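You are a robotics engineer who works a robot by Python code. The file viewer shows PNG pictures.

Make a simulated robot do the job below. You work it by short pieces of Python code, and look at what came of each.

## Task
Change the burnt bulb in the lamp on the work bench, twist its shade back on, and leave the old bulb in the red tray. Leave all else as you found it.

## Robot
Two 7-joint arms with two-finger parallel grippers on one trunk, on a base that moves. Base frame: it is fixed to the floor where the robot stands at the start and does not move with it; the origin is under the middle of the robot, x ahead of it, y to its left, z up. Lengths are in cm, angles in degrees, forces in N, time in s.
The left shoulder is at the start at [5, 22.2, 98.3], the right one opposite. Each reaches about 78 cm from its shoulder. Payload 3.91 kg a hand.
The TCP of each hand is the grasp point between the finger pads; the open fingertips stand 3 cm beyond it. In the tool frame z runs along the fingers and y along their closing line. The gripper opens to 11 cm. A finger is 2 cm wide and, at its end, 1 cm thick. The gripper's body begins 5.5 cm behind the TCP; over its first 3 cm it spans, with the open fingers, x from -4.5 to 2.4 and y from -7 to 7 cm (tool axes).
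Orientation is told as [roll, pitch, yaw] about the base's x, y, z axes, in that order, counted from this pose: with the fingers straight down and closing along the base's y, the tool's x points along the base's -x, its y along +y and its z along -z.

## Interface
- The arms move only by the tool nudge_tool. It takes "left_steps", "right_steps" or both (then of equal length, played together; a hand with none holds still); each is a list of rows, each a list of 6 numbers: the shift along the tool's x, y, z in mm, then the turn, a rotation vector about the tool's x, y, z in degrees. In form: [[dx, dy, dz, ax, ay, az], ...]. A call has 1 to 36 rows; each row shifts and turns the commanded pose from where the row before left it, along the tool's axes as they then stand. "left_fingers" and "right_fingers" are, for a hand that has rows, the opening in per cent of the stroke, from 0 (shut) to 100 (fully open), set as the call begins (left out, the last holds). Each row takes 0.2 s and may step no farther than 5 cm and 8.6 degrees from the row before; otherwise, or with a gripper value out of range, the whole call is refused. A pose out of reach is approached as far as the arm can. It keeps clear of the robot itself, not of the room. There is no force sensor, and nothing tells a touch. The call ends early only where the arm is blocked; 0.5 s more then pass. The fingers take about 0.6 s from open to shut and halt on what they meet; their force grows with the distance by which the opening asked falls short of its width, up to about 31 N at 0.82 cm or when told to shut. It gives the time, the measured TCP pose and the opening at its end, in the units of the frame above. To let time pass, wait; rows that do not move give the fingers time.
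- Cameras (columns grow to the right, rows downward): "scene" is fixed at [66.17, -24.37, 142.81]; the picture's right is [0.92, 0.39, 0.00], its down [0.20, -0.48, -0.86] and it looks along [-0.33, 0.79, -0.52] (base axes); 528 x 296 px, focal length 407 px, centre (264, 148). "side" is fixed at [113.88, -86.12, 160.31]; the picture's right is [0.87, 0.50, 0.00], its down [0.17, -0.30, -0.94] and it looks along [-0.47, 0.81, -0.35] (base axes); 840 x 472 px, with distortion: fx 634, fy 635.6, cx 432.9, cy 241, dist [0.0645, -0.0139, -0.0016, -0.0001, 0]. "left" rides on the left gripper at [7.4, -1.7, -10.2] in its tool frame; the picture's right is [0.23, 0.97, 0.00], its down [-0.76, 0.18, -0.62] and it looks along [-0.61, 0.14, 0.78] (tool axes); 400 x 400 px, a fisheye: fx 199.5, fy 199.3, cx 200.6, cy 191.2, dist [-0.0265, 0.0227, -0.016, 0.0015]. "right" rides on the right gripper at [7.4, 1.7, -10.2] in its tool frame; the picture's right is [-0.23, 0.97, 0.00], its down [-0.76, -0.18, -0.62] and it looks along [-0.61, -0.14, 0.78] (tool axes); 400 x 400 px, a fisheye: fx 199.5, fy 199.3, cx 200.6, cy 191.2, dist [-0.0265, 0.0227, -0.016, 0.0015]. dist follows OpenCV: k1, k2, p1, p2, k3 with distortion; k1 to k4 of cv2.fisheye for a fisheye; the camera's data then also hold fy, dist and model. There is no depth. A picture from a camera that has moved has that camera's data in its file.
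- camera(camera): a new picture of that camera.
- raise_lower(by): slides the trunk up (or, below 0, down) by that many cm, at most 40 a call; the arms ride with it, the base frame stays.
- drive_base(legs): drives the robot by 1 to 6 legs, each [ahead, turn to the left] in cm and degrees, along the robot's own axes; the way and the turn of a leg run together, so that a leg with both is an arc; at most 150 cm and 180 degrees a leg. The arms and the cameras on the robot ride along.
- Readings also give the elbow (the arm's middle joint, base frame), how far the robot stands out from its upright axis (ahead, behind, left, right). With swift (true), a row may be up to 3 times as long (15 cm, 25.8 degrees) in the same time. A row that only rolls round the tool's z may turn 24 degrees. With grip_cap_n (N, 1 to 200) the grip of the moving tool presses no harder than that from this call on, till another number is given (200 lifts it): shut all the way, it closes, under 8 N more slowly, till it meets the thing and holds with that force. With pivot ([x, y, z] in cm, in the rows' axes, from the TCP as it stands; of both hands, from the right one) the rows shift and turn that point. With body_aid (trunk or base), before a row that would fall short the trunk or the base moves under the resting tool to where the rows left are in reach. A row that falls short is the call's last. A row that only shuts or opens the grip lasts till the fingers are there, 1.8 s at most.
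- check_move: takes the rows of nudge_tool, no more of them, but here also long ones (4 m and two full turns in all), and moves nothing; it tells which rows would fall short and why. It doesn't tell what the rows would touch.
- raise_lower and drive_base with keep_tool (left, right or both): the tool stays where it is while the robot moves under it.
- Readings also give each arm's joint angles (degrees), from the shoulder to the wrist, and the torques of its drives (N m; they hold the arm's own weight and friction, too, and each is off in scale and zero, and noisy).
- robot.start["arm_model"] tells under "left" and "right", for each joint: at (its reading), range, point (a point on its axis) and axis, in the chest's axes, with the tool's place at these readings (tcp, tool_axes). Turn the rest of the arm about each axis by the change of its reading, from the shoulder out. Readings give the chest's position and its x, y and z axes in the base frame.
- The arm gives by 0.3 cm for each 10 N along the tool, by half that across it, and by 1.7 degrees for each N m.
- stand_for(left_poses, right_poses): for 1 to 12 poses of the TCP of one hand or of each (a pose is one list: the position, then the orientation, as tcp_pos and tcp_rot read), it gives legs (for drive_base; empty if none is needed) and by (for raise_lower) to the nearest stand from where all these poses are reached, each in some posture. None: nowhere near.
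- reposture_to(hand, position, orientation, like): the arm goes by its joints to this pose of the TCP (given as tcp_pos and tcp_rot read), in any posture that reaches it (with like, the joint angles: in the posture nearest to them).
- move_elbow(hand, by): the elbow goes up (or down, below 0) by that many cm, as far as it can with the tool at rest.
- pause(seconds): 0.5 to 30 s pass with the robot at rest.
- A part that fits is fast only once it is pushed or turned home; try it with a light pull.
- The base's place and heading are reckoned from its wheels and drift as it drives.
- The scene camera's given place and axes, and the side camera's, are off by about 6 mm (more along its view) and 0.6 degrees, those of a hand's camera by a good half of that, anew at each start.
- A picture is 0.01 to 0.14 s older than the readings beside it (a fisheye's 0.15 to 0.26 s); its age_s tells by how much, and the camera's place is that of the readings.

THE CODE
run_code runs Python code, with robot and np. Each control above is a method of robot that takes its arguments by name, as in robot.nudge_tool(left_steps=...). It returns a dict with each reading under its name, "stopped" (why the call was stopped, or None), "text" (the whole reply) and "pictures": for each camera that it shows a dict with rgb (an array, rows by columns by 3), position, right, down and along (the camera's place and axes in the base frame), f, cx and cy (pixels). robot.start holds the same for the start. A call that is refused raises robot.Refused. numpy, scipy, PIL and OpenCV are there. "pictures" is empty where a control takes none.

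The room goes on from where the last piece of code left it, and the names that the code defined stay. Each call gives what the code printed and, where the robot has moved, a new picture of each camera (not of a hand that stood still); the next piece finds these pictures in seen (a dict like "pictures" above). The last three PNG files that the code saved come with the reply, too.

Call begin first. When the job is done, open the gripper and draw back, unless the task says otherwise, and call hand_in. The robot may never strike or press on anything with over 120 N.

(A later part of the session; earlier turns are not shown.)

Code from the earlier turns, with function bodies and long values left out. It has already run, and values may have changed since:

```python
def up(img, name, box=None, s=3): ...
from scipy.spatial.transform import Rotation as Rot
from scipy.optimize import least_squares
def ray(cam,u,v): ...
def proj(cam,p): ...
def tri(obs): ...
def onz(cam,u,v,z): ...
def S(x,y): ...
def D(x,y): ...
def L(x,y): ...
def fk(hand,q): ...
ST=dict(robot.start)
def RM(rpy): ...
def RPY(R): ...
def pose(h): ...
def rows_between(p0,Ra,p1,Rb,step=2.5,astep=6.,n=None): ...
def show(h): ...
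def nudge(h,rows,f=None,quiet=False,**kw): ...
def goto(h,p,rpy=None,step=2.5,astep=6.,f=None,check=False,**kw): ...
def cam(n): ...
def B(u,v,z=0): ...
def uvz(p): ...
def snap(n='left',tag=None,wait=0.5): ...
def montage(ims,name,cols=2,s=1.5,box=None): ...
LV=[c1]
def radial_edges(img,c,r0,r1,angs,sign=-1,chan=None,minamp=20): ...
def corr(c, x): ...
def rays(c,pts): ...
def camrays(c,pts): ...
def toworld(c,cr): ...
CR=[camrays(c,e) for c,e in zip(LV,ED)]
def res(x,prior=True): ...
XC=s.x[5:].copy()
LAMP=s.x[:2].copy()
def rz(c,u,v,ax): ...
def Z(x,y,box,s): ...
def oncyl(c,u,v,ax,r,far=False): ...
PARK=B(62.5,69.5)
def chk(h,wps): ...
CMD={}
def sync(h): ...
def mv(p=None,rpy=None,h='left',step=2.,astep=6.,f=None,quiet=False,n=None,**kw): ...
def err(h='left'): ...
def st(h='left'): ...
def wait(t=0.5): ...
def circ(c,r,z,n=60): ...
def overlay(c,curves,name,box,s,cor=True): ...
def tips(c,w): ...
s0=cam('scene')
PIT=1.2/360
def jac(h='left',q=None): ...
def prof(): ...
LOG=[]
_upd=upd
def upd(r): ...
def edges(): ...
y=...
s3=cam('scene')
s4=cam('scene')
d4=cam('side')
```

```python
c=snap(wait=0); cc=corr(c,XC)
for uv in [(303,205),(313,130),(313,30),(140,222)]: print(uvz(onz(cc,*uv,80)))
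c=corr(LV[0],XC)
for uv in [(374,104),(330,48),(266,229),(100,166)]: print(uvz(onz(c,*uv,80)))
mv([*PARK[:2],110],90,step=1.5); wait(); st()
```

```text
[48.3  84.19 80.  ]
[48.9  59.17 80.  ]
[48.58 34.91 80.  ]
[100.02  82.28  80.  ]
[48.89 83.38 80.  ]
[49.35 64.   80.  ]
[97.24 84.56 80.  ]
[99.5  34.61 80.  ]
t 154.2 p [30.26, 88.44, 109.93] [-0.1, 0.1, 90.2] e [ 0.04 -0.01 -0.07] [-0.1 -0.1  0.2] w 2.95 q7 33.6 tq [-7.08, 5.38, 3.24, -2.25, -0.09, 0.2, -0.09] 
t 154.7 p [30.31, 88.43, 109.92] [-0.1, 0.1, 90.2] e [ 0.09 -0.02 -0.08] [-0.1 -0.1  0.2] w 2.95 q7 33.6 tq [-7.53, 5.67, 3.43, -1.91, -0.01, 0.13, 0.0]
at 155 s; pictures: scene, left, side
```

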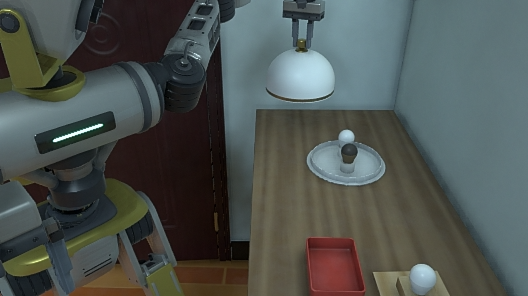

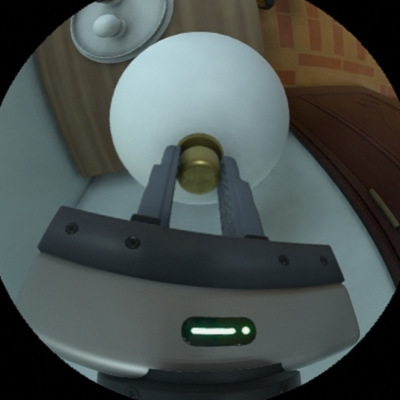

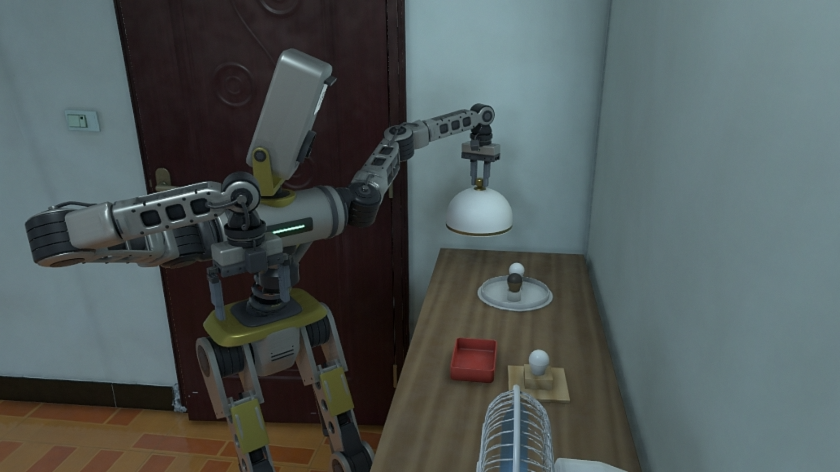

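```python
mv([*PARK[:2],97.4],step=1.5); wait(); st()
for z in np.arange(97.0,95.5,-0.2):
    mv([*PARK[:2],z],quiet=True); wait(); st()
    if err()[0][2]>0.15: break
up(cam('scene')['rgb'],'a.png',(240,60,415,200),6)
```

```text
t 156.9 p [30.41, 88.45, 97.31] [-0.1, 0.0, 90.2] e [ 0.19  0.   -0.09] [ 0.  -0.1  0.2] w 2.95 q7 38.4 tq [-8.11, 3.14, 4.06, -1.74, 0.04, 0.07, -0.06] 
t 157.4 p [30.39, 88.45, 97.35] [-0.1, 0.1, 90.2] e [ 0.17  0.   -0.05] [-0.1 -0.1  0.2] w 2.95 q7 38.3 tq [-7.99, 3.01, 3.99, -1.79, -0.02, 0.14, -0.03] 
t 158.4 p [30.29, 88.46, 96.9] [-0.1, 0.1, 90.2] e [ 0.07  0.01 -0.1 ] [-0.1 -0.1  0.2] w 2.95 q7 38.3 tq [-7.93, 2.58, 4.02, -1.74, -0.02, 0.13, -0.03] 
t 159.4 p [30.39, 88.53, 96.76] [-0.1, 0.1, 90.2] e [ 0.17  0.08 -0.04] [-0.1 -0.1  0.2] w 2.95 q7 38.3 tq [-7.77, 2.55, 3.95, -1.76, -0.02, 0.12, -0.02] 
t 160.3 p [30.48, 88.58, 96.58] [-0.1, 0.1, 90.2] e [ 0.26  0.13 -0.02] [-0.1 -0.1  0.2] w 2.95 q7 38.3 tq [-7.73, 2.52, 3.92, -1.72, -0.02, 0.13, -0.03] 
t 161.3 p [30.53, 88.53, 96.38] [-0.1, 0.1, 90.2] e [ 0.31  0.08 -0.02] [-0.1 -0.1  0.2] w 2.95 q7 38.3 tq [-7.63, 2.43, 3.94, -1.66, -0.01, 0.14, -0.03] 
t 162.3 p [30.31, 88.57, 96.31] [0.0, -0.2, 90.1] e [0.09 0.12 0.11] [0.2 0.  0.1] w 2.95 q7 38.3 tq [-6.96, 2.31, 3.26, -2.05, 0.13, 0.05, -0.13] 
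t 163.1 p [30.31, 88.57, 96.31] [0.1, -0.2, 90.3] e [0.09 0.12 0.31] [0.2 0.1 0.3] w 2.95 q7 38.4 tq [-6.84, 2.31, 2.72, -1.33, 0.07, 0.04, 0.0]
at 163 s; pictures: scene, left, side, a.png
```

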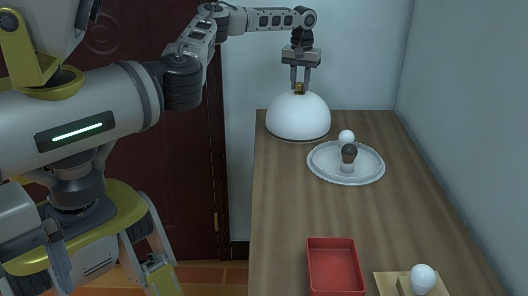

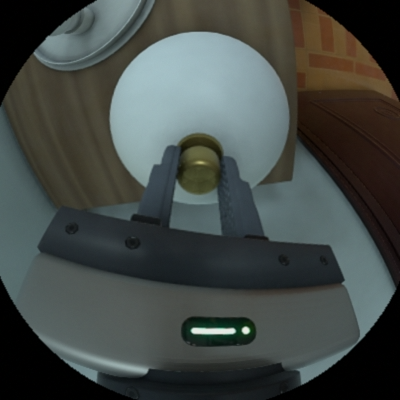

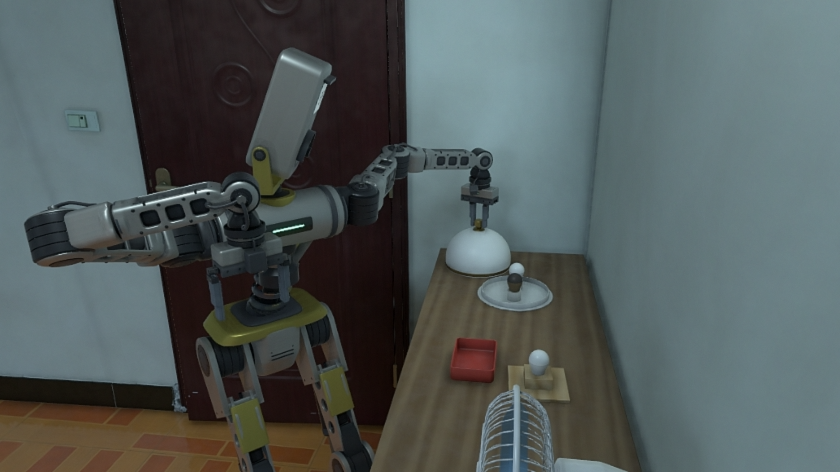

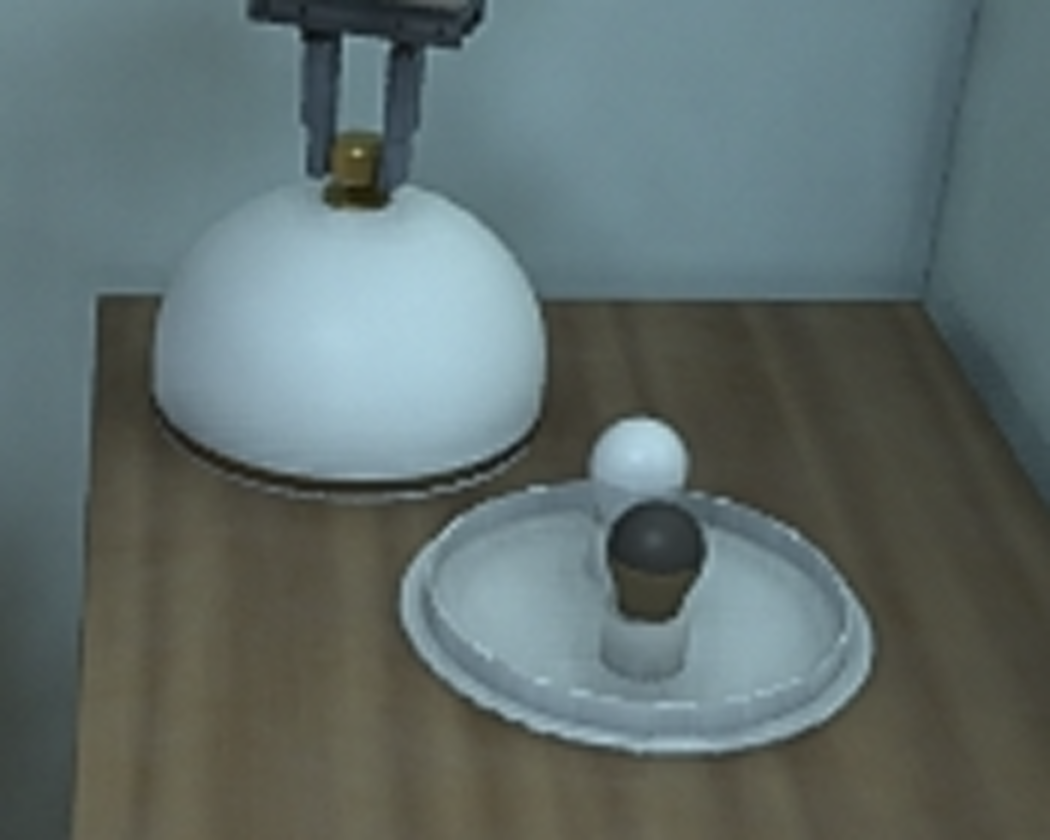

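```python
mv([*PARK[:2],96.25],quiet=True); wait(); st()
mv(f=50,n=1); wait(); 
parkview=snap(tag='park open',wait=0)
mv([*PARK[:2],103],step=1.5)
BV=[]
mv([42,76,103],60,f=100)
for p,y in [([52,69,99],60),([52,69,96],23),([52,69,96],113),([52,69,96],160),([52,69,96],60),([52,69,96],-30),([52,69,96],-100)]:
    mv(p,y,astep=8,quiet=True); BV.append(snap(tag='open lamp')); st()
montage(BV,'a.png',4,1.3,(50,0,350,260))
```

```text
t 164.2 p [30.35, 88.59, 96.33] [0.0, -0.2, 90.2] e [0.13 0.14 0.08] [0.2 0.  0.2] w 2.95 q7 38.5 tq [-7.25, 2.25, 3.77, -1.74, 0.08, 0.19, -0.05] 
t 164.8 p [30.36, 88.59, 96.34] [0.0, -0.2, 90.2] e [0.14 0.14 0.09] [0.2 0.  0.2] w 5.5 q7 38.5 tq [-7.03, 2.52, 3.66, -1.9, 0.02, 0.12, -0.08] 
t 166.7 p [30.34, 88.55, 102.94] [-0.1, -0.2, 90.2] e [ 0.12  0.1  -0.06] [ 0.2 -0.1  0.2] w 5.5 q7 37.2 tq [-7.23, 3.36, 3.41, -1.98, -0.04, 0.14, -0.01] 
t 169.1 p [42.1, 76.07, 103.18] [0.1, -0.2, 60.2] e [0.1  0.07 0.18] [ 0.2 -0.   0.2] w 10.95 q7 40.1 tq [-3.21, 4.37, 3.99, -2.23, 0.11, 0.12, -0.09] 
t 171.4 p [52.16, 69.09, 98.92] [0.1, -0.2, 60.2] e [ 0.16  0.09 -0.08] [ 0.2 -0.   0.2] w 10.95 q7 57.3 tq [0.74, 5.42, 4.2, -1.58, -0.03, 0.14, -0.05] 
t 173.2 p [52.12, 69.08, 96.1] [0.0, -0.2, 23.0] e [0.12 0.08 0.1 ] [ 0.1 -0.2 -0. ] w 10.95 q7 20.2 tq [0.03, 5.17, 4.26, -1.61, -0.03, 0.12, 0.03] 
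t 176.5 p [52.12, 69.13, 96.09] [0.0, -0.3, 113.1] e [0.12 0.13 0.09] [0.3 0.1 0.1] w 10.95 q7 110.0 tq [0.57, 5.64, 4.22, -1.71, -0.03, 0.15, -0.08] 
t 178.5 p [52.21, 69.09, 95.95] [-0.2, 0.1, 159.9] e [ 0.21  0.09 -0.05] [ 0.2 -0.2 -0.1] w 10.95 q7 156.1 tq [0.88, 5.76, 4.08, -1.94, -0.08, 0.16, -0.09] 
t 181.9 p [52.21, 69.06, 95.98] [0.2, 0.0, 60.2] e [ 0.21  0.06 -0.02] [0.1 0.2 0.2] w 10.95 q7 57.2 tq [-0.09, 4.95, 4.23, -1.6, -0.02, 0.14, 0.03] 
t 185.2 p [52.2, 69.09, 95.99] [0.1, -0.2, -29.9] e [ 0.2   0.09 -0.01] [-0.  -0.2  0.1] w 10.95 q7 -32.7 tq [0.1, 4.74, 4.25, -1.4, -0.05, 0.13, 0.04] 
t 187.8 p [52.2, 69.11, 95.96] [0.1, -0.1, -100.0] e [ 0.2   0.11 -0.04] [-0.1 -0.1  0. ] w 10.95 q7 -102.6 tq [0.02, 3.74, 4.24, -1.21, -0.08, 0.15, 0.04]
at 188 s; pictures: scene, left, side, a.png
```

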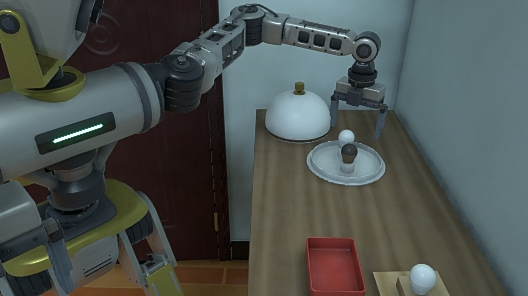

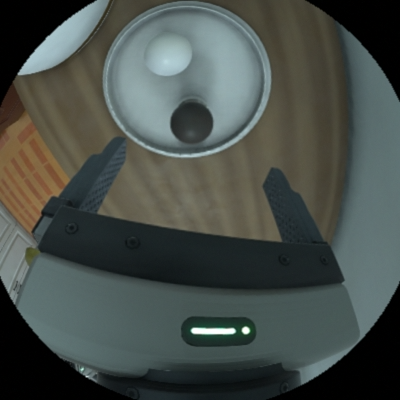

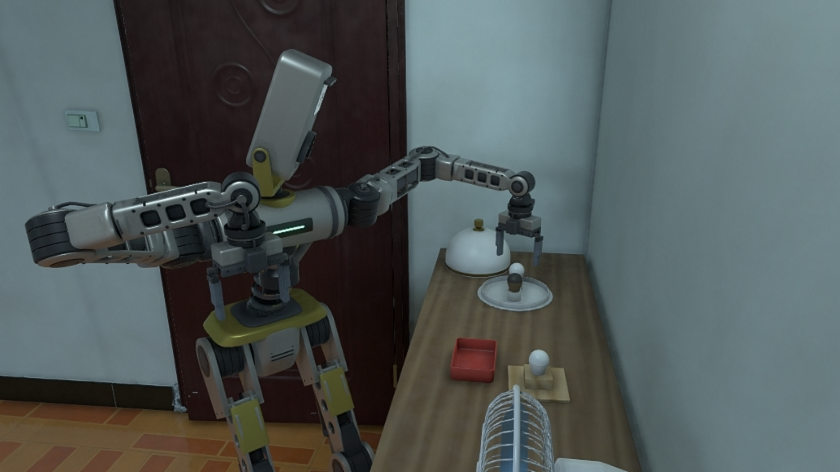

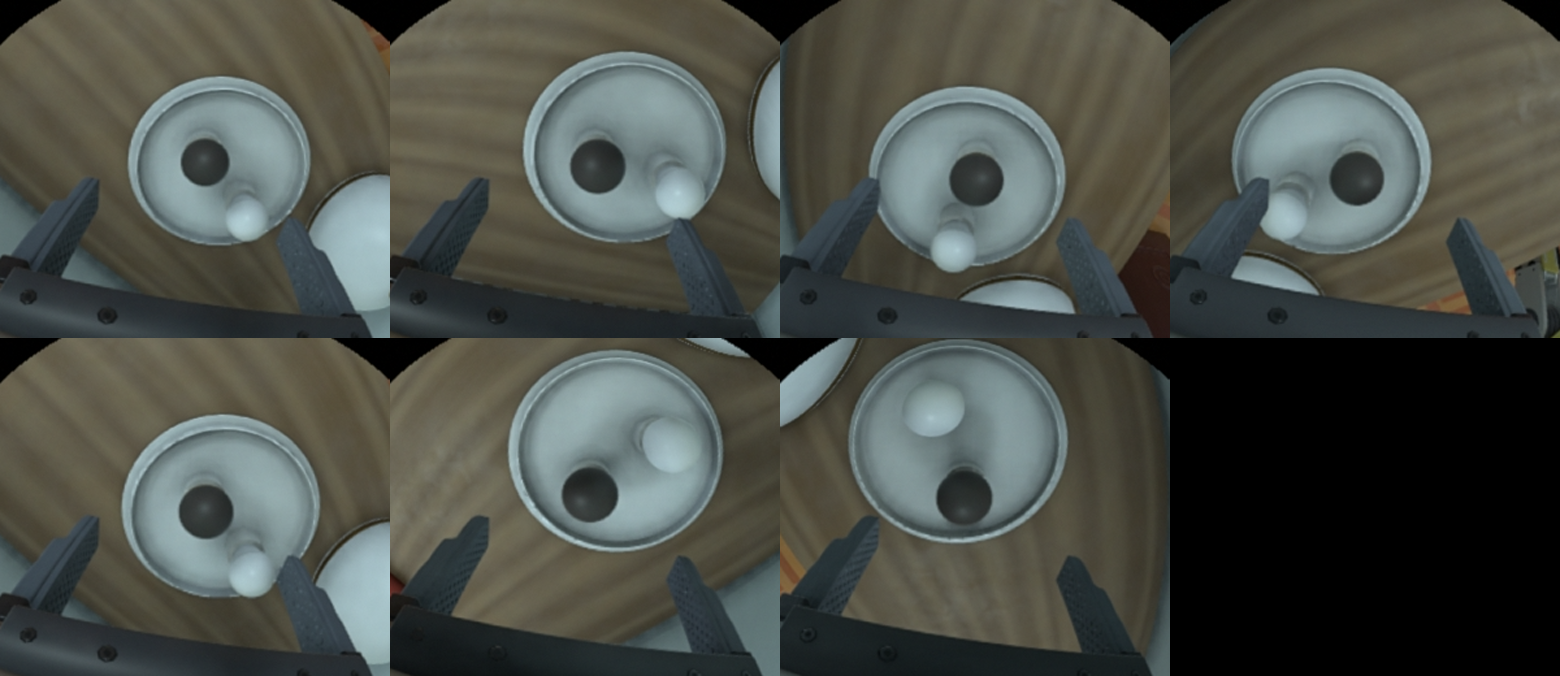

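```python
def resync(cams):
    pass
def trim(es,h='left'):
    m=np.mean(es,0); CMD[h][0]=CMD[h][0]+m[:3]; CMD[h][1]=Rot.from_rotvec(np.radians(m[3:])).as_matrix()@CMD[h][1]
trim([[0.18,0.09,0.0,0.08,-0.08,0.05]])
def smooth(c):
    c=dict(c); p2=c['tcp']+c['R']@np.array([7.38,-1.74,-10.12]); c['position']=(np.array(c['position'])+p2)/2; return c
def sphere_edges(c,cen,r,sign,skip=None,band=4):
    cc=corr(c,XC); uv=proj(cc,cen)[0]; rp=r/np.linalg.norm(cen-cc['position'])*205
    angs=[a for a in range(0,360,6) if skip is None or not skip(a)]
    return radial_edges(c['rgb'],uv,rp-band,rp+band,np.radians(angs),sign=sign,minamp=8)
def fit_sphere(cams,eds,x0,free=False):
    crs=[camrays(c,e) for c,e in zip(cams,eds)]
    def f(x):
        out=[]
        for c,cr in zip(cams,crs):
            cc=corr(smooth(c),x[4:] if free else XC); d=toworld(cc,cr); o=cc['position']-x[:3]
            out.append((np.linalg.norm(np.cross(d,o),axis=1)-x[3])/0.3)
        if free: out+= [(x[4:7])/0.3,(x[7:])/0.35]
        return np.concatenate(out)
    s=least_squares(f,np.r_[x0,XC] if free else x0,loss='soft_l1',f_scale=0.5); return s.x,np.std(f(s.x))*.3
pts=[(205,162),(597-390,166),(976-780,179),(1357-1170,178),(206,511-338),(590-390,493-338),(964-780,497-338)]
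b0,_=tri([(corr(c,XC),50+x/1.3,y/1.3) for c,(x,y) in zip(BV,pts)]); print(b0,_)
EB=[sphere_edges(c,b0,2.2,+1) for c in BV]
print(fit_sphere(BV,EB,np.r_[b0,2.2])); print(fit_sphere(BV,EB,np.r_[b0,2.2],True))
mv([54,66,98],0,astep=8,quiet=True)
mv([56,60,96],[0,-20,70],quiet=True)
mv([55.5,58,88],[0,-40,85],step=1.5)
cs2=snap(tag='bulb side'); st(); print(ST['left_joint angles'])
up(cs2['rgb'],'a.png',(100,70,300,240),6)
```

```text
[51.28 69.87 86.44] [0.13, 0.07, 0.05, 0.14, 0.12, 0.05, 0.11]
(array([51.33, 69.86, 86.45,  2.21]), np.float64(0.05771882706081934))
(array([51.32, 69.86, 85.91,  2.27,  0.04,  0.18, -0.02, -0.02,  0.1 , -0.02]), np.float64(0.05293308299856955))
t 195.5 p [55.53, 57.98, 88.04] [-0.1, -40.0, 85.0] e [ 0.03 -0.02  0.04] [-0.  -0.1 -0.1] w 10.95 q7 135.6 tq [5.13, 5.74, 3.67, 0.34, -0.58, -0.14, -0.08] 
t 196.0 p [55.54, 57.97, 88.03] [-0.1, -40.0, 85.1] e [ 0.04 -0.03  0.03] [-0.  -0.1  0. ] w 10.95 q7 135.6 tq [5.08, 5.49, 3.84, 0.21, -0.64, -0.17, -0.07] 
[51.7, 92.9, -75.5, 114.7, 52.3, -95.8, 135.6]
at 196 s; pictures: scene, left, side, a.png
```

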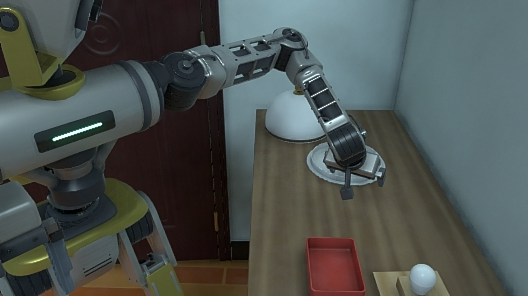

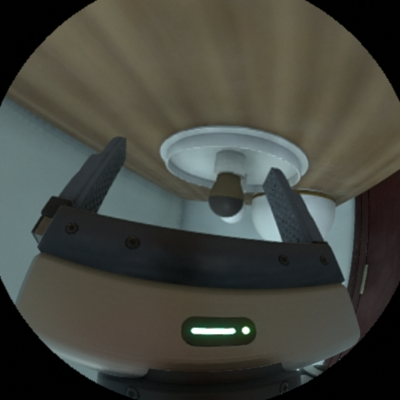

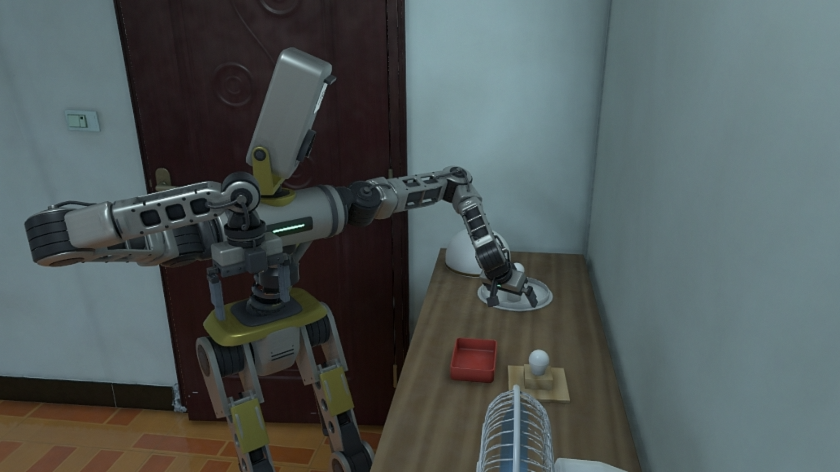

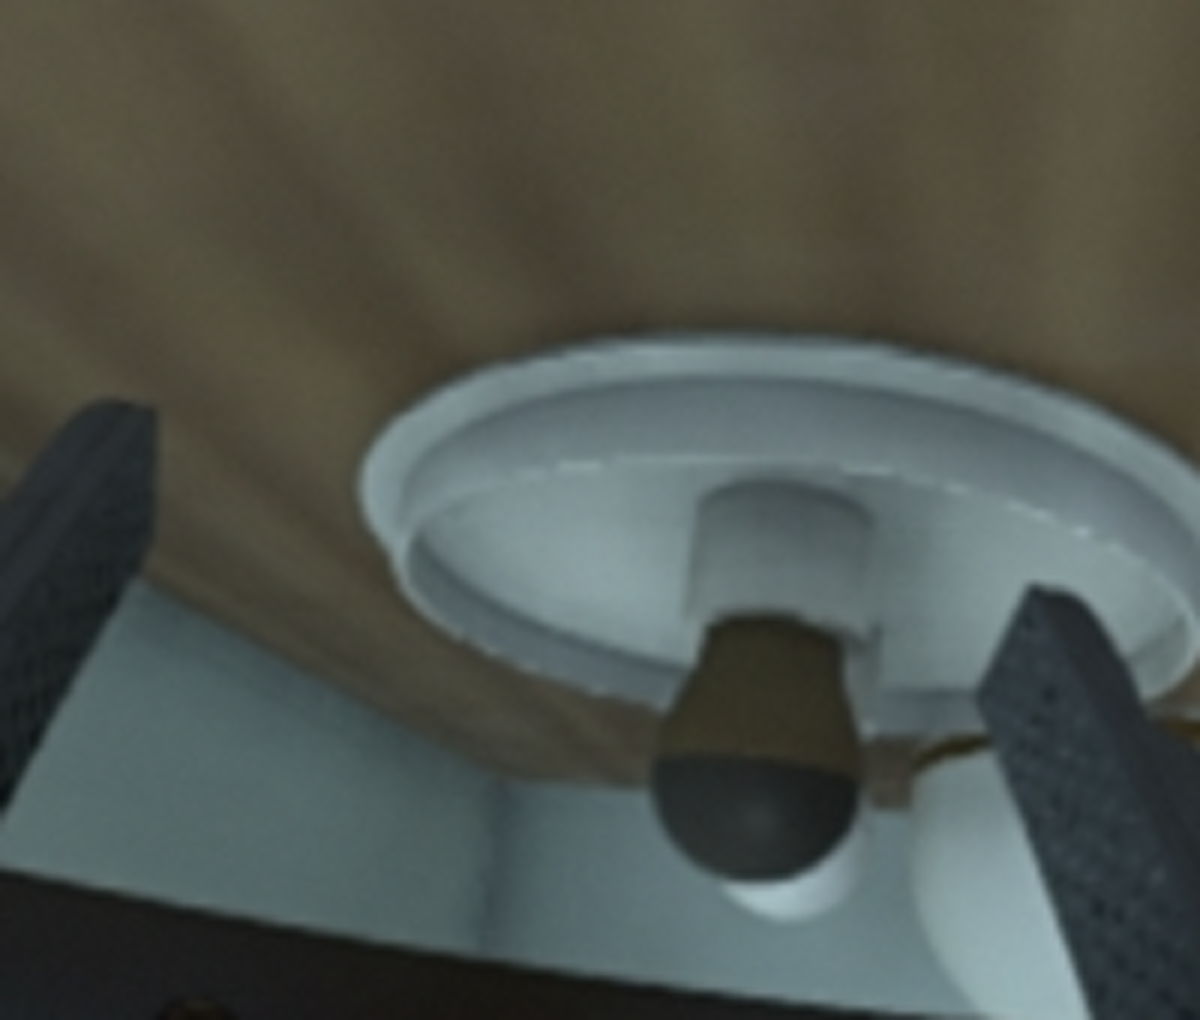

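```python
print(ST['left_elbow'])
SOCK=np.array([51.33,69.86]); cc=corr(smooth(cs2),XC); bx=(100,70)
for n,(x,y) in dict(gL=(651,778),gR=(861,790),top=(755,882),neckL=(707,628),neckR=(840,638),sockL=(687,622),sockR=(868,634),sbL=(697,510),sbR=(874,522)).items():
    print(n,rz(cc,*Z(x,y,bx,6),SOCK))
print('collar top',oncyl(cc,*Z(720,457,bx,6),LAMP,9.8),'collar foot',oncyl(cc,*Z(740,376,bx,6),LAMP,9.8))
# joint fit: dome views + bulb views + side view
es=radial_edges(cs2['rgb'],(226,200),13,22,np.radians([5,15,25,35,140,150,160,170,180,60,75,90,105,120]),sign=1,minamp=8)
cams=BV+[cs2]; eds=EB+[es]; crs=[camrays(c,e) for c,e in zip(cams,eds)]
def f(x):
    out=[]
    for c,cr in zip(cams,crs):
        cc=corr(smooth(c),x[9:]); d=toworld(cc,cr); o=cc['position']-x[:3]
        out.append((np.linalg.norm(np.cross(d,o),axis=1)-x[3])/0.1/np.sqrt(len(cr)/3))
    y=x[4:9]
    for c,cr in zip(LV,CR):
        cc=corr(smooth(c),x[9:]); d=toworld(cc,cr); s=np.array([1,1,y[3]/y[4]])
        o=(cc['position']-y[:3])*s; d=d*s; d/=np.linalg.norm(d,axis=1)[:,None]
        out.append((np.linalg.norm(np.cross(d,o),axis=1)-y[3])/0.1/np.sqrt(len(cr)/3))
    out+= [x[9:12]/0.3,x[12:]/0.35]
    return np.concatenate(out)
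s=least_squares(f,np.r_[51.3,69.9,86.2,2.25,50,73.4,83.5,10.6,9.9,XC]); print(s.x)
```

```text
[34.45, 63.57, 113.51]
gL (-2.14, 86.7)
gR (2.23, 86.43)
top (0.28, 88.56)
neckL (-1.39, 83.3)
neckR (1.47, 83.18)
sockL (-1.83, 83.23)
sockR (2.06, 83.04)
sbL (-1.93, 80.62)
sbR (2.0, 80.43)
collar top [53.63 64.27 82.04] collar foot [53.46 64.21 80.41]
[51.33 69.86 86.29  2.23 50.06 73.41 82.8  10.76 10.63 -0.04  0.13 -0.   -0.25 -0.05 -0.06]
at 196 s; pictures: none, as the robot has not moved
```

```python
XC=s.x[9:].copy(); BZ=86.3
mv([56,60,96],[0,-20,70],quiet=True)
mv([*SOCK,96],20,quiet=True,f=55)
E=[]
for z,y in [(95,-30),(94,-80),(93,-120),(92.5,-130)]:
    mv([*SOCK,z],y,astep=8,quiet=True); wait(); st(); E.append(np.r_[err()])
trim(E); print(ST['left_joint angles'],ST['left_elbow'])
c=snap(tag='above bulb',wait=0)
def sph_outline(c,cen,r):
    o=corr(c,XC)['position']; d=cen-o; L=np.linalg.norm(d); d/=L; a=np.cross(d,[0,0,1.]);a/=np.linalg.norm(a);b=np.cross(d,a)
    t=np.linspace(0,2*np.pi,60)[:,None]; return cen-d*r*r/L+r*np.sqrt(1-r*r/L/L)*(np.cos(t)*a+np.sin(t)*b)
overlay(c,[sph_outline(c,np.r_[SOCK,BZ],2.23),tips(c,6.05)],'a.png',(110,30,290,210),5);
```

```text
t 202.0 p [51.22, 69.92, 94.97] [-0.2, -0.2, -29.9] e [-0.11  0.06 -0.03] [-0.3 -0.1  0.1] w 6.09 q7 -34.0 tq [-0.47, 3.67, 4.34, -1.23, -0.05, 0.12, 0.02] 
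t 204.3 p [51.31, 69.87, 94.01] [-0.1, -0.2, -80.0] e [-0.02  0.01  0.01] [-0.2  0.1 -0. ] w 6.09 q7 -83.9 tq [-0.19, 3.22, 4.35, -0.98, -0.07, 0.13, 0.03] 
t 206.2 p [51.44, 69.85, 92.89] [0.1, -0.1, -119.9] e [ 0.11 -0.01 -0.11] [-0.1 -0.   0.1] w 6.09 q7 -123.8 tq [-0.17, 2.9, 4.31, -1.05, -0.08, 0.15, 0.03] 
t 207.4 p [51.4, 69.81, 92.42] [0.1, 0.0, -130.1] e [ 0.07 -0.05 -0.08] [-0.1 -0.1 -0.1] w 6.09 q7 -133.8 tq [-0.1, 3.09, 4.26, -1.08, -0.08, 0.16, 0.02] 
[74.2, 115.8, -88.0, 90.1, 97.0, -77.8, -133.8] [23.12, 66.43, 117.17]
at 207 s; pictures: scene, left, side, a.png
```

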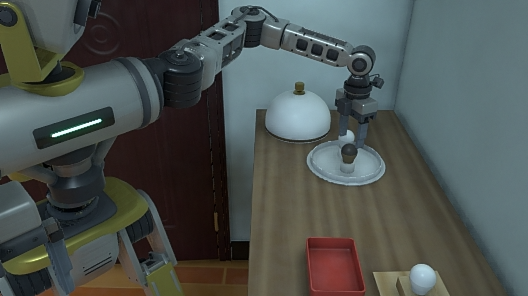

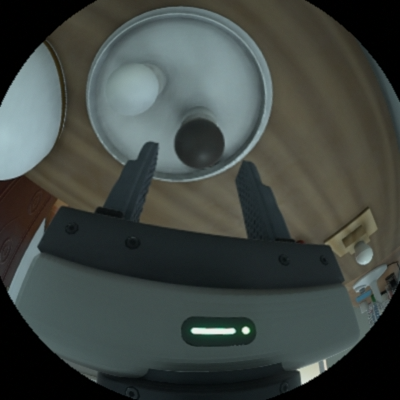

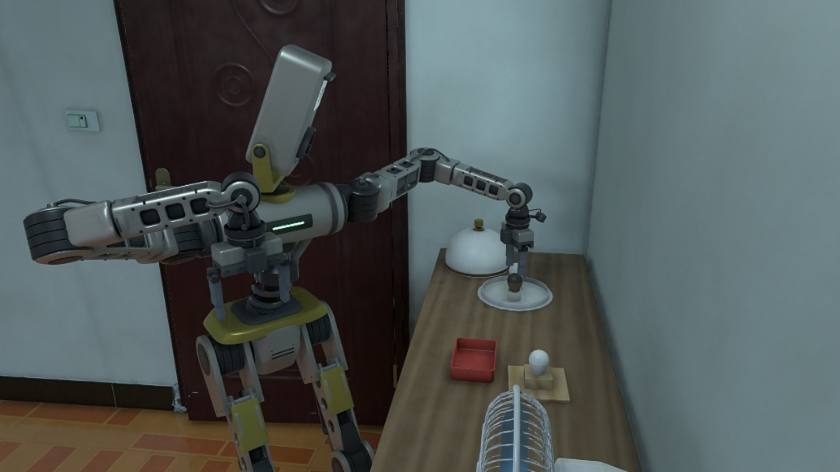

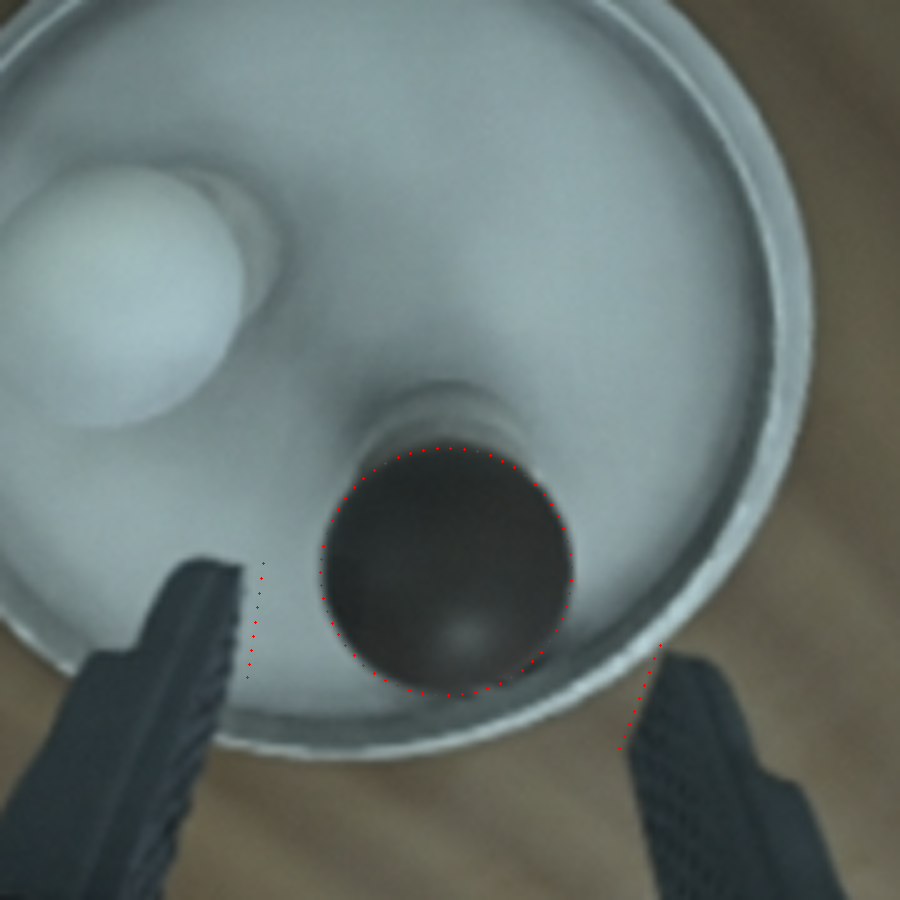

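```python
GZ=87.7
mv([*SOCK,GZ],step=1,f=52); wait(); st()
sb0=cam('scene')
def good_px(s=None):
    s=s or cam('scene'); g=s['rgb'][126:142,335:358,2].astype(float); w=np.clip(g-120,0,None)
    yy,xx=np.mgrid[126:142,335:358]; return np.array([(w*xx).sum()/w.sum(),(w*yy).sum()/w.sum()])
mv(f=0,n=1,grip_cap_n=12); wait(); st()
gb0=snap(tag='bulb grip',wait=0)
for y in range(-127,-99,3):
    mv(rpy=y,quiet=True); wait(); st()
    if abs(ST['left_joint torques'][6])>0.5: break
gb1=snap(wait=0); sb1=cam('scene')
montage([gb0,gb1],'a.png',2,2.5,(60,0,320,240))
montage([sb0,sb1],'b.png',2,6,(295,100,400,195))
```

```text
t 208.8 p [51.22, 69.86, 87.65] [0.1, 0.0, -130.1] e [-0.11  0.   -0.05] [ 0.1 -0.  -0.1] w 5.68 q7 -133.9 tq [-0.22, 3.05, 4.13, -1.17, -0.08, 0.17, -0.01] 
t 209.3 p [51.23, 69.84, 87.68] [0.1, 0.0, -130.1] e [-0.1  -0.02 -0.02] [ 0.1 -0.  -0.1] w 5.68 q7 -133.8 tq [0.45, 3.48, 4.13, -1.09, -0.09, 0.14, -0.02] 
t 210.5 p [51.26, 69.82, 87.69] [0.2, 0.0, -130.1] e [-0.07 -0.04 -0.01] [ 0.  -0.1 -0.1] w 4.4 q7 -133.9 tq [-0.32, 3.74, 3.91, -2.22, -0.78, 0.04, -0.04] 
t 211.0 p [51.26, 69.82, 87.69] [0.2, 0.0, -130.1] e [-0.07 -0.04 -0.01] [ 0.  -0.1 -0.1] w 4.4 q7 -133.9 tq [-0.28, 3.91, 3.96, -2.32, -0.76, 0.04, -0.04] 
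t 212.1 p [51.25, 69.82, 87.69] [-0.2, -0.1, -127.5] e [-0.08 -0.04 -0.01] [ 0.   0.2 -0.5] w 4.41 q7 -131.0 tq [-0.32, 4.13, 3.79, -2.64, -0.67, -0.02, 0.31] 
t 213.1 p [51.27, 69.89, 87.69] [-0.1, -0.1, -124.1] e [-0.06  0.03 -0.01] [-0.   0.1 -0.1] w 4.4 q7 -128.0 tq [-0.26, 4.0, 3.95, -1.78, -0.19, 0.11, 0.22] 
t 214.0 p [51.27, 69.88, 87.69] [-0.2, -0.1, -121.4] e [-0.06  0.02 -0.01] [ 0.   0.2 -0.4] w 4.33 q7 -125.3 tq [0.09, 3.44, 4.01, -1.69, -0.11, 0.12, 0.27] 
t 215.0 p [51.21, 69.78, 87.74] [-0.1, -0.1, -118.3] e [-0.12 -0.08  0.04] [-0.   0.1 -0.3] w 4.29 q7 -122.1 tq [0.24, 3.44, 3.98, -1.4, -0.08, 0.11, 0.14] 
t 215.9 p [51.21, 69.77, 87.74] [-0.2, -0.1, -115.3] e [-0.12 -0.09  0.04] [-0.   0.2 -0.3] w 4.29 q7 -119.3 tq [0.06, 3.43, 4.05, -1.43, 0.05, 0.15, 0.32] 
t 216.8 p [51.22, 69.77, 87.74] [-0.1, -0.1, -112.4] e [-0.11 -0.09  0.04] [-0.1  0.1 -0.4] w 4.29 q7 -116.4 tq [0.02, 4.63, 3.84, -2.57, -0.62, 0.02, 0.31] 
t 217.8 p [51.22, 69.82, 87.75] [-0.1, -0.1, -109.8] e [-0.11 -0.04  0.05] [-0.1  0.1 -0.8] w 4.29 q7 -113.9 tq [-0.21, 3.99, 3.88, -1.84, -0.27, 0.02, 0.35] 
t 218.8 p [51.23, 69.82, 87.75] [0.0, -0.2, -106.6] e [-0.1  -0.04  0.05] [-0.2  0.1 -0.6] w 4.29 q7 -110.7 tq [0.24, 3.8, 3.91, -1.47, -0.02, 0.07, 0.27] 
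t 219.7 p [51.24, 69.81, 87.75] [-0.2, -0.1, -103.3] e [-0.09 -0.05  0.05] [-0.1  0.2 -0.3] w 4.29 q7 -107.5 tq [0.24, 3.62, 3.96, -1.38, -0.01, 0.09, 0.22] 
t 220.7 p [51.25, 69.81, 87.75] [-0.1, -0.3, -100.1] e [-0.08 -0.05  0.05] [-0.3  0.2 -0.1] w 4.29 q7 -104.3 tq [0.22, 3.67, 3.95, -1.38, 0.02, 0.09, 0.17]
at 221 s; pictures: scene, left, side, a.png, b.png
```

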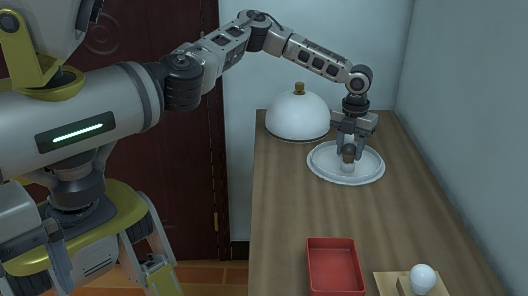

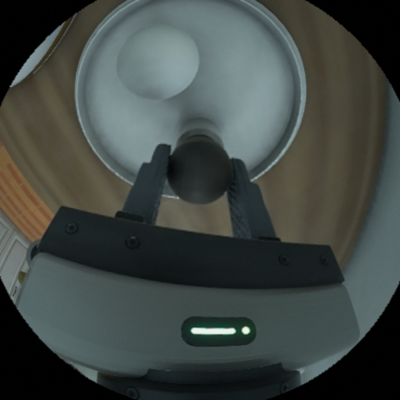

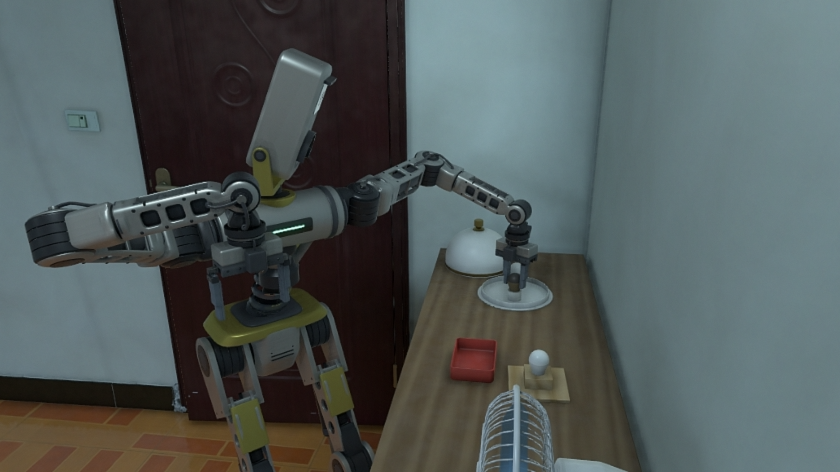

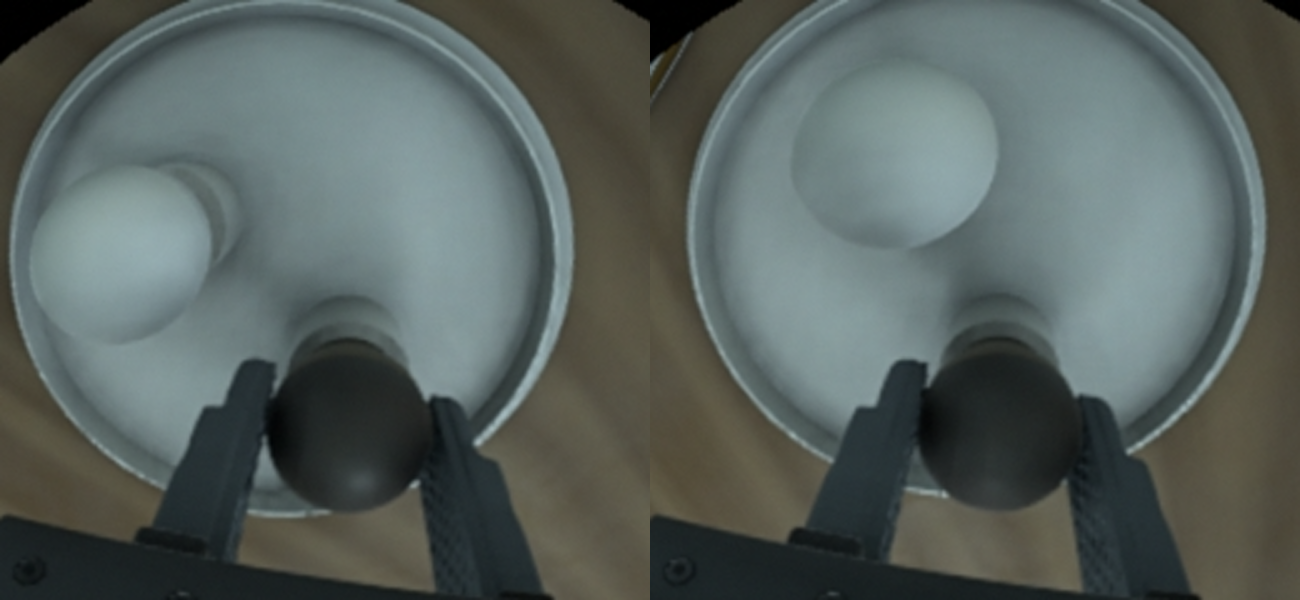

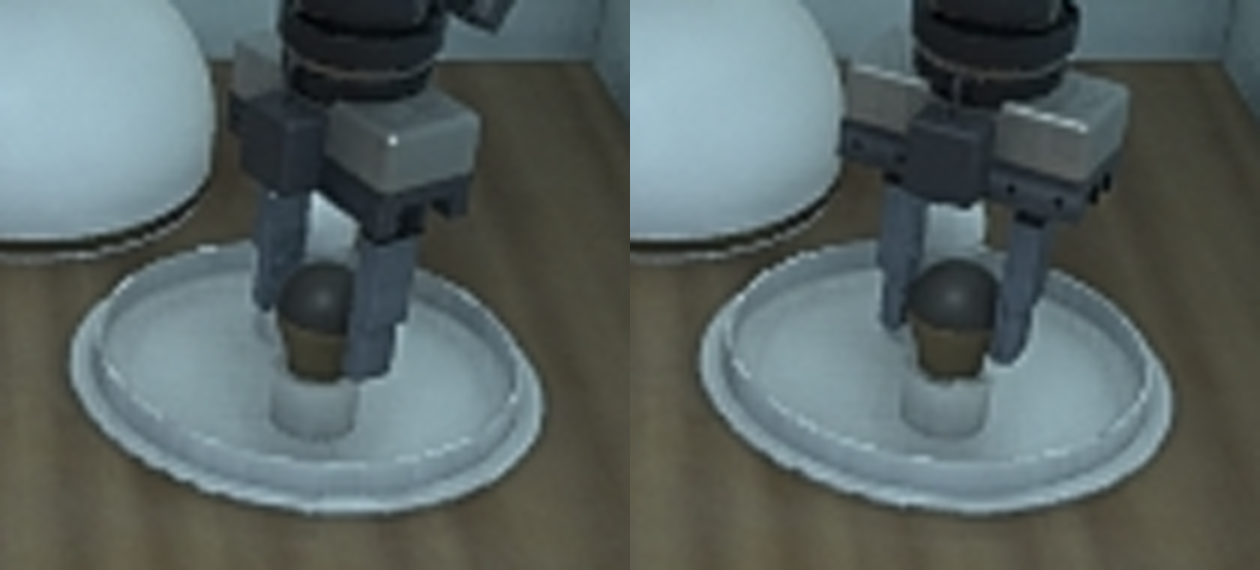

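```python
for y in range(-95,-34,5):
    mv(rpy=y,quiet=True); wait(); st()
    if abs(ST['left_joint torques'][6])>0.5: break
gb1=snap(wait=0); sb1=cam('scene')
montage([gb0,gb1],'a.png',2,5,(140,100,260,220))
montage([sb0,sb1],'b.png',2,6,(295,100,400,195))
```

```text
t 221.8 p [51.26, 69.8, 87.76] [-0.1, 0.0, -95.2] e [-0.07 -0.06  0.06] [ 0.   0.1 -0.2] w 4.29 q7 -99.1 tq [0.32, 3.62, 4.03, -1.41, 0.01, 0.12, 0.11] 
t 222.9 p [51.32, 69.86, 87.73] [-0.1, 0.1, -90.2] e [-0.01  0.    0.03] [ 0.1  0.1 -0.2] w 4.29 q7 -94.0 tq [-0.2, 3.27, 3.98, -1.38, -0.1, 0.07, 0.06] 
t 223.9 p [51.32, 69.85, 87.74] [-0.1, 0.2, -85.2] e [-0.01 -0.01  0.04] [ 0.2  0.1 -0.2] w 4.29 q7 -88.9 tq [-0.46, 3.7, 3.51, -0.74, 0.26, -0.27, 0.01] 
t 224.9 p [51.33, 69.86, 87.74] [-0.1, 0.2, -79.9] e [0.   0.   0.04] [0.2 0.1 0.1] w 4.29 q7 -83.9 tq [-0.69, 4.36, 3.29, -1.33, -0.14, -0.3, 0.02] 
t 225.9 p [51.34, 69.86, 87.75] [-0.1, 0.1, -75.0] e [0.01 0.   0.05] [0.1 0.1 0. ] w 4.29 q7 -78.9 tq [-0.61, 4.51, 3.36, -1.34, -0.12, -0.29, 0.01] 
t 226.9 p [51.34, 69.86, 87.75] [-0.1, 0.1, -70.0] e [0.01 0.   0.05] [0.1 0.1 0. ] w 4.29 q7 -74.0 tq [-0.61, 4.56, 3.38, -1.49, -0.14, -0.3, 0.01] 
t 227.9 p [51.35, 69.87, 87.76] [-0.1, 0.1, -64.9] e [0.02 0.01 0.06] [0.  0.1 0.1] w 4.29 q7 -69.0 tq [-0.65, 4.71, 3.31, -1.5, -0.22, -0.28, 0.01] 
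t 228.9 p [51.36, 69.87, 87.76] [-0.2, -0.1, -59.9] e [0.03 0.01 0.06] [-0.2  0.1  0.1] w 4.29 q7 -64.0 tq [-0.65, 4.82, 3.38, -1.55, -0.25, -0.26, 0.0] 
t 229.9 p [51.36, 69.88, 87.77] [0.0, 0.0, -55.1] e [0.03 0.02 0.07] [ 0.   0.  -0.1] w 4.29 q7 -59.4 tq [-0.78, 4.69, 3.05, -1.38, -0.23, -0.16, 0.03] 
t 231.0 p [51.37, 69.89, 87.77] [0.0, -0.2, -50.1] e [0.04 0.03 0.07] [-0.2 -0.1 -0.1] w 4.29 q7 -54.4 tq [-0.74, 4.6, 3.09, -1.45, -0.19, -0.18, 0.01] 
t 232.0 p [51.42, 69.81, 87.87] [0.0, -0.1, -45.0] e [ 0.09 -0.05  0.17] [-0.1 -0.1  0. ] w 4.29 q7 -49.4 tq [-0.8, 4.76, 3.02, -1.29, -0.14, -0.2, -0.01] 
t 232.9 p [51.42, 69.82, 87.87] [0.1, -0.2, -39.8] e [ 0.09 -0.04  0.17] [-0.1 -0.2  0.2] w 4.29 q7 -44.2 tq [-0.83, 4.79, 3.0, -1.36, -0.12, -0.28, 0.01] 
t 234.0 p [51.43, 69.82, 87.88] [0.1, 0.0, -35.0] e [ 0.1  -0.04  0.18] [ 0.1 -0.1 -0. ] w 4.29 q7 -39.2 tq [-0.61, 4.03, 3.15, -0.61, 0.3, -0.15, 0.02]
at 234 s; pictures: scene, left, side, a.png, b.png
```

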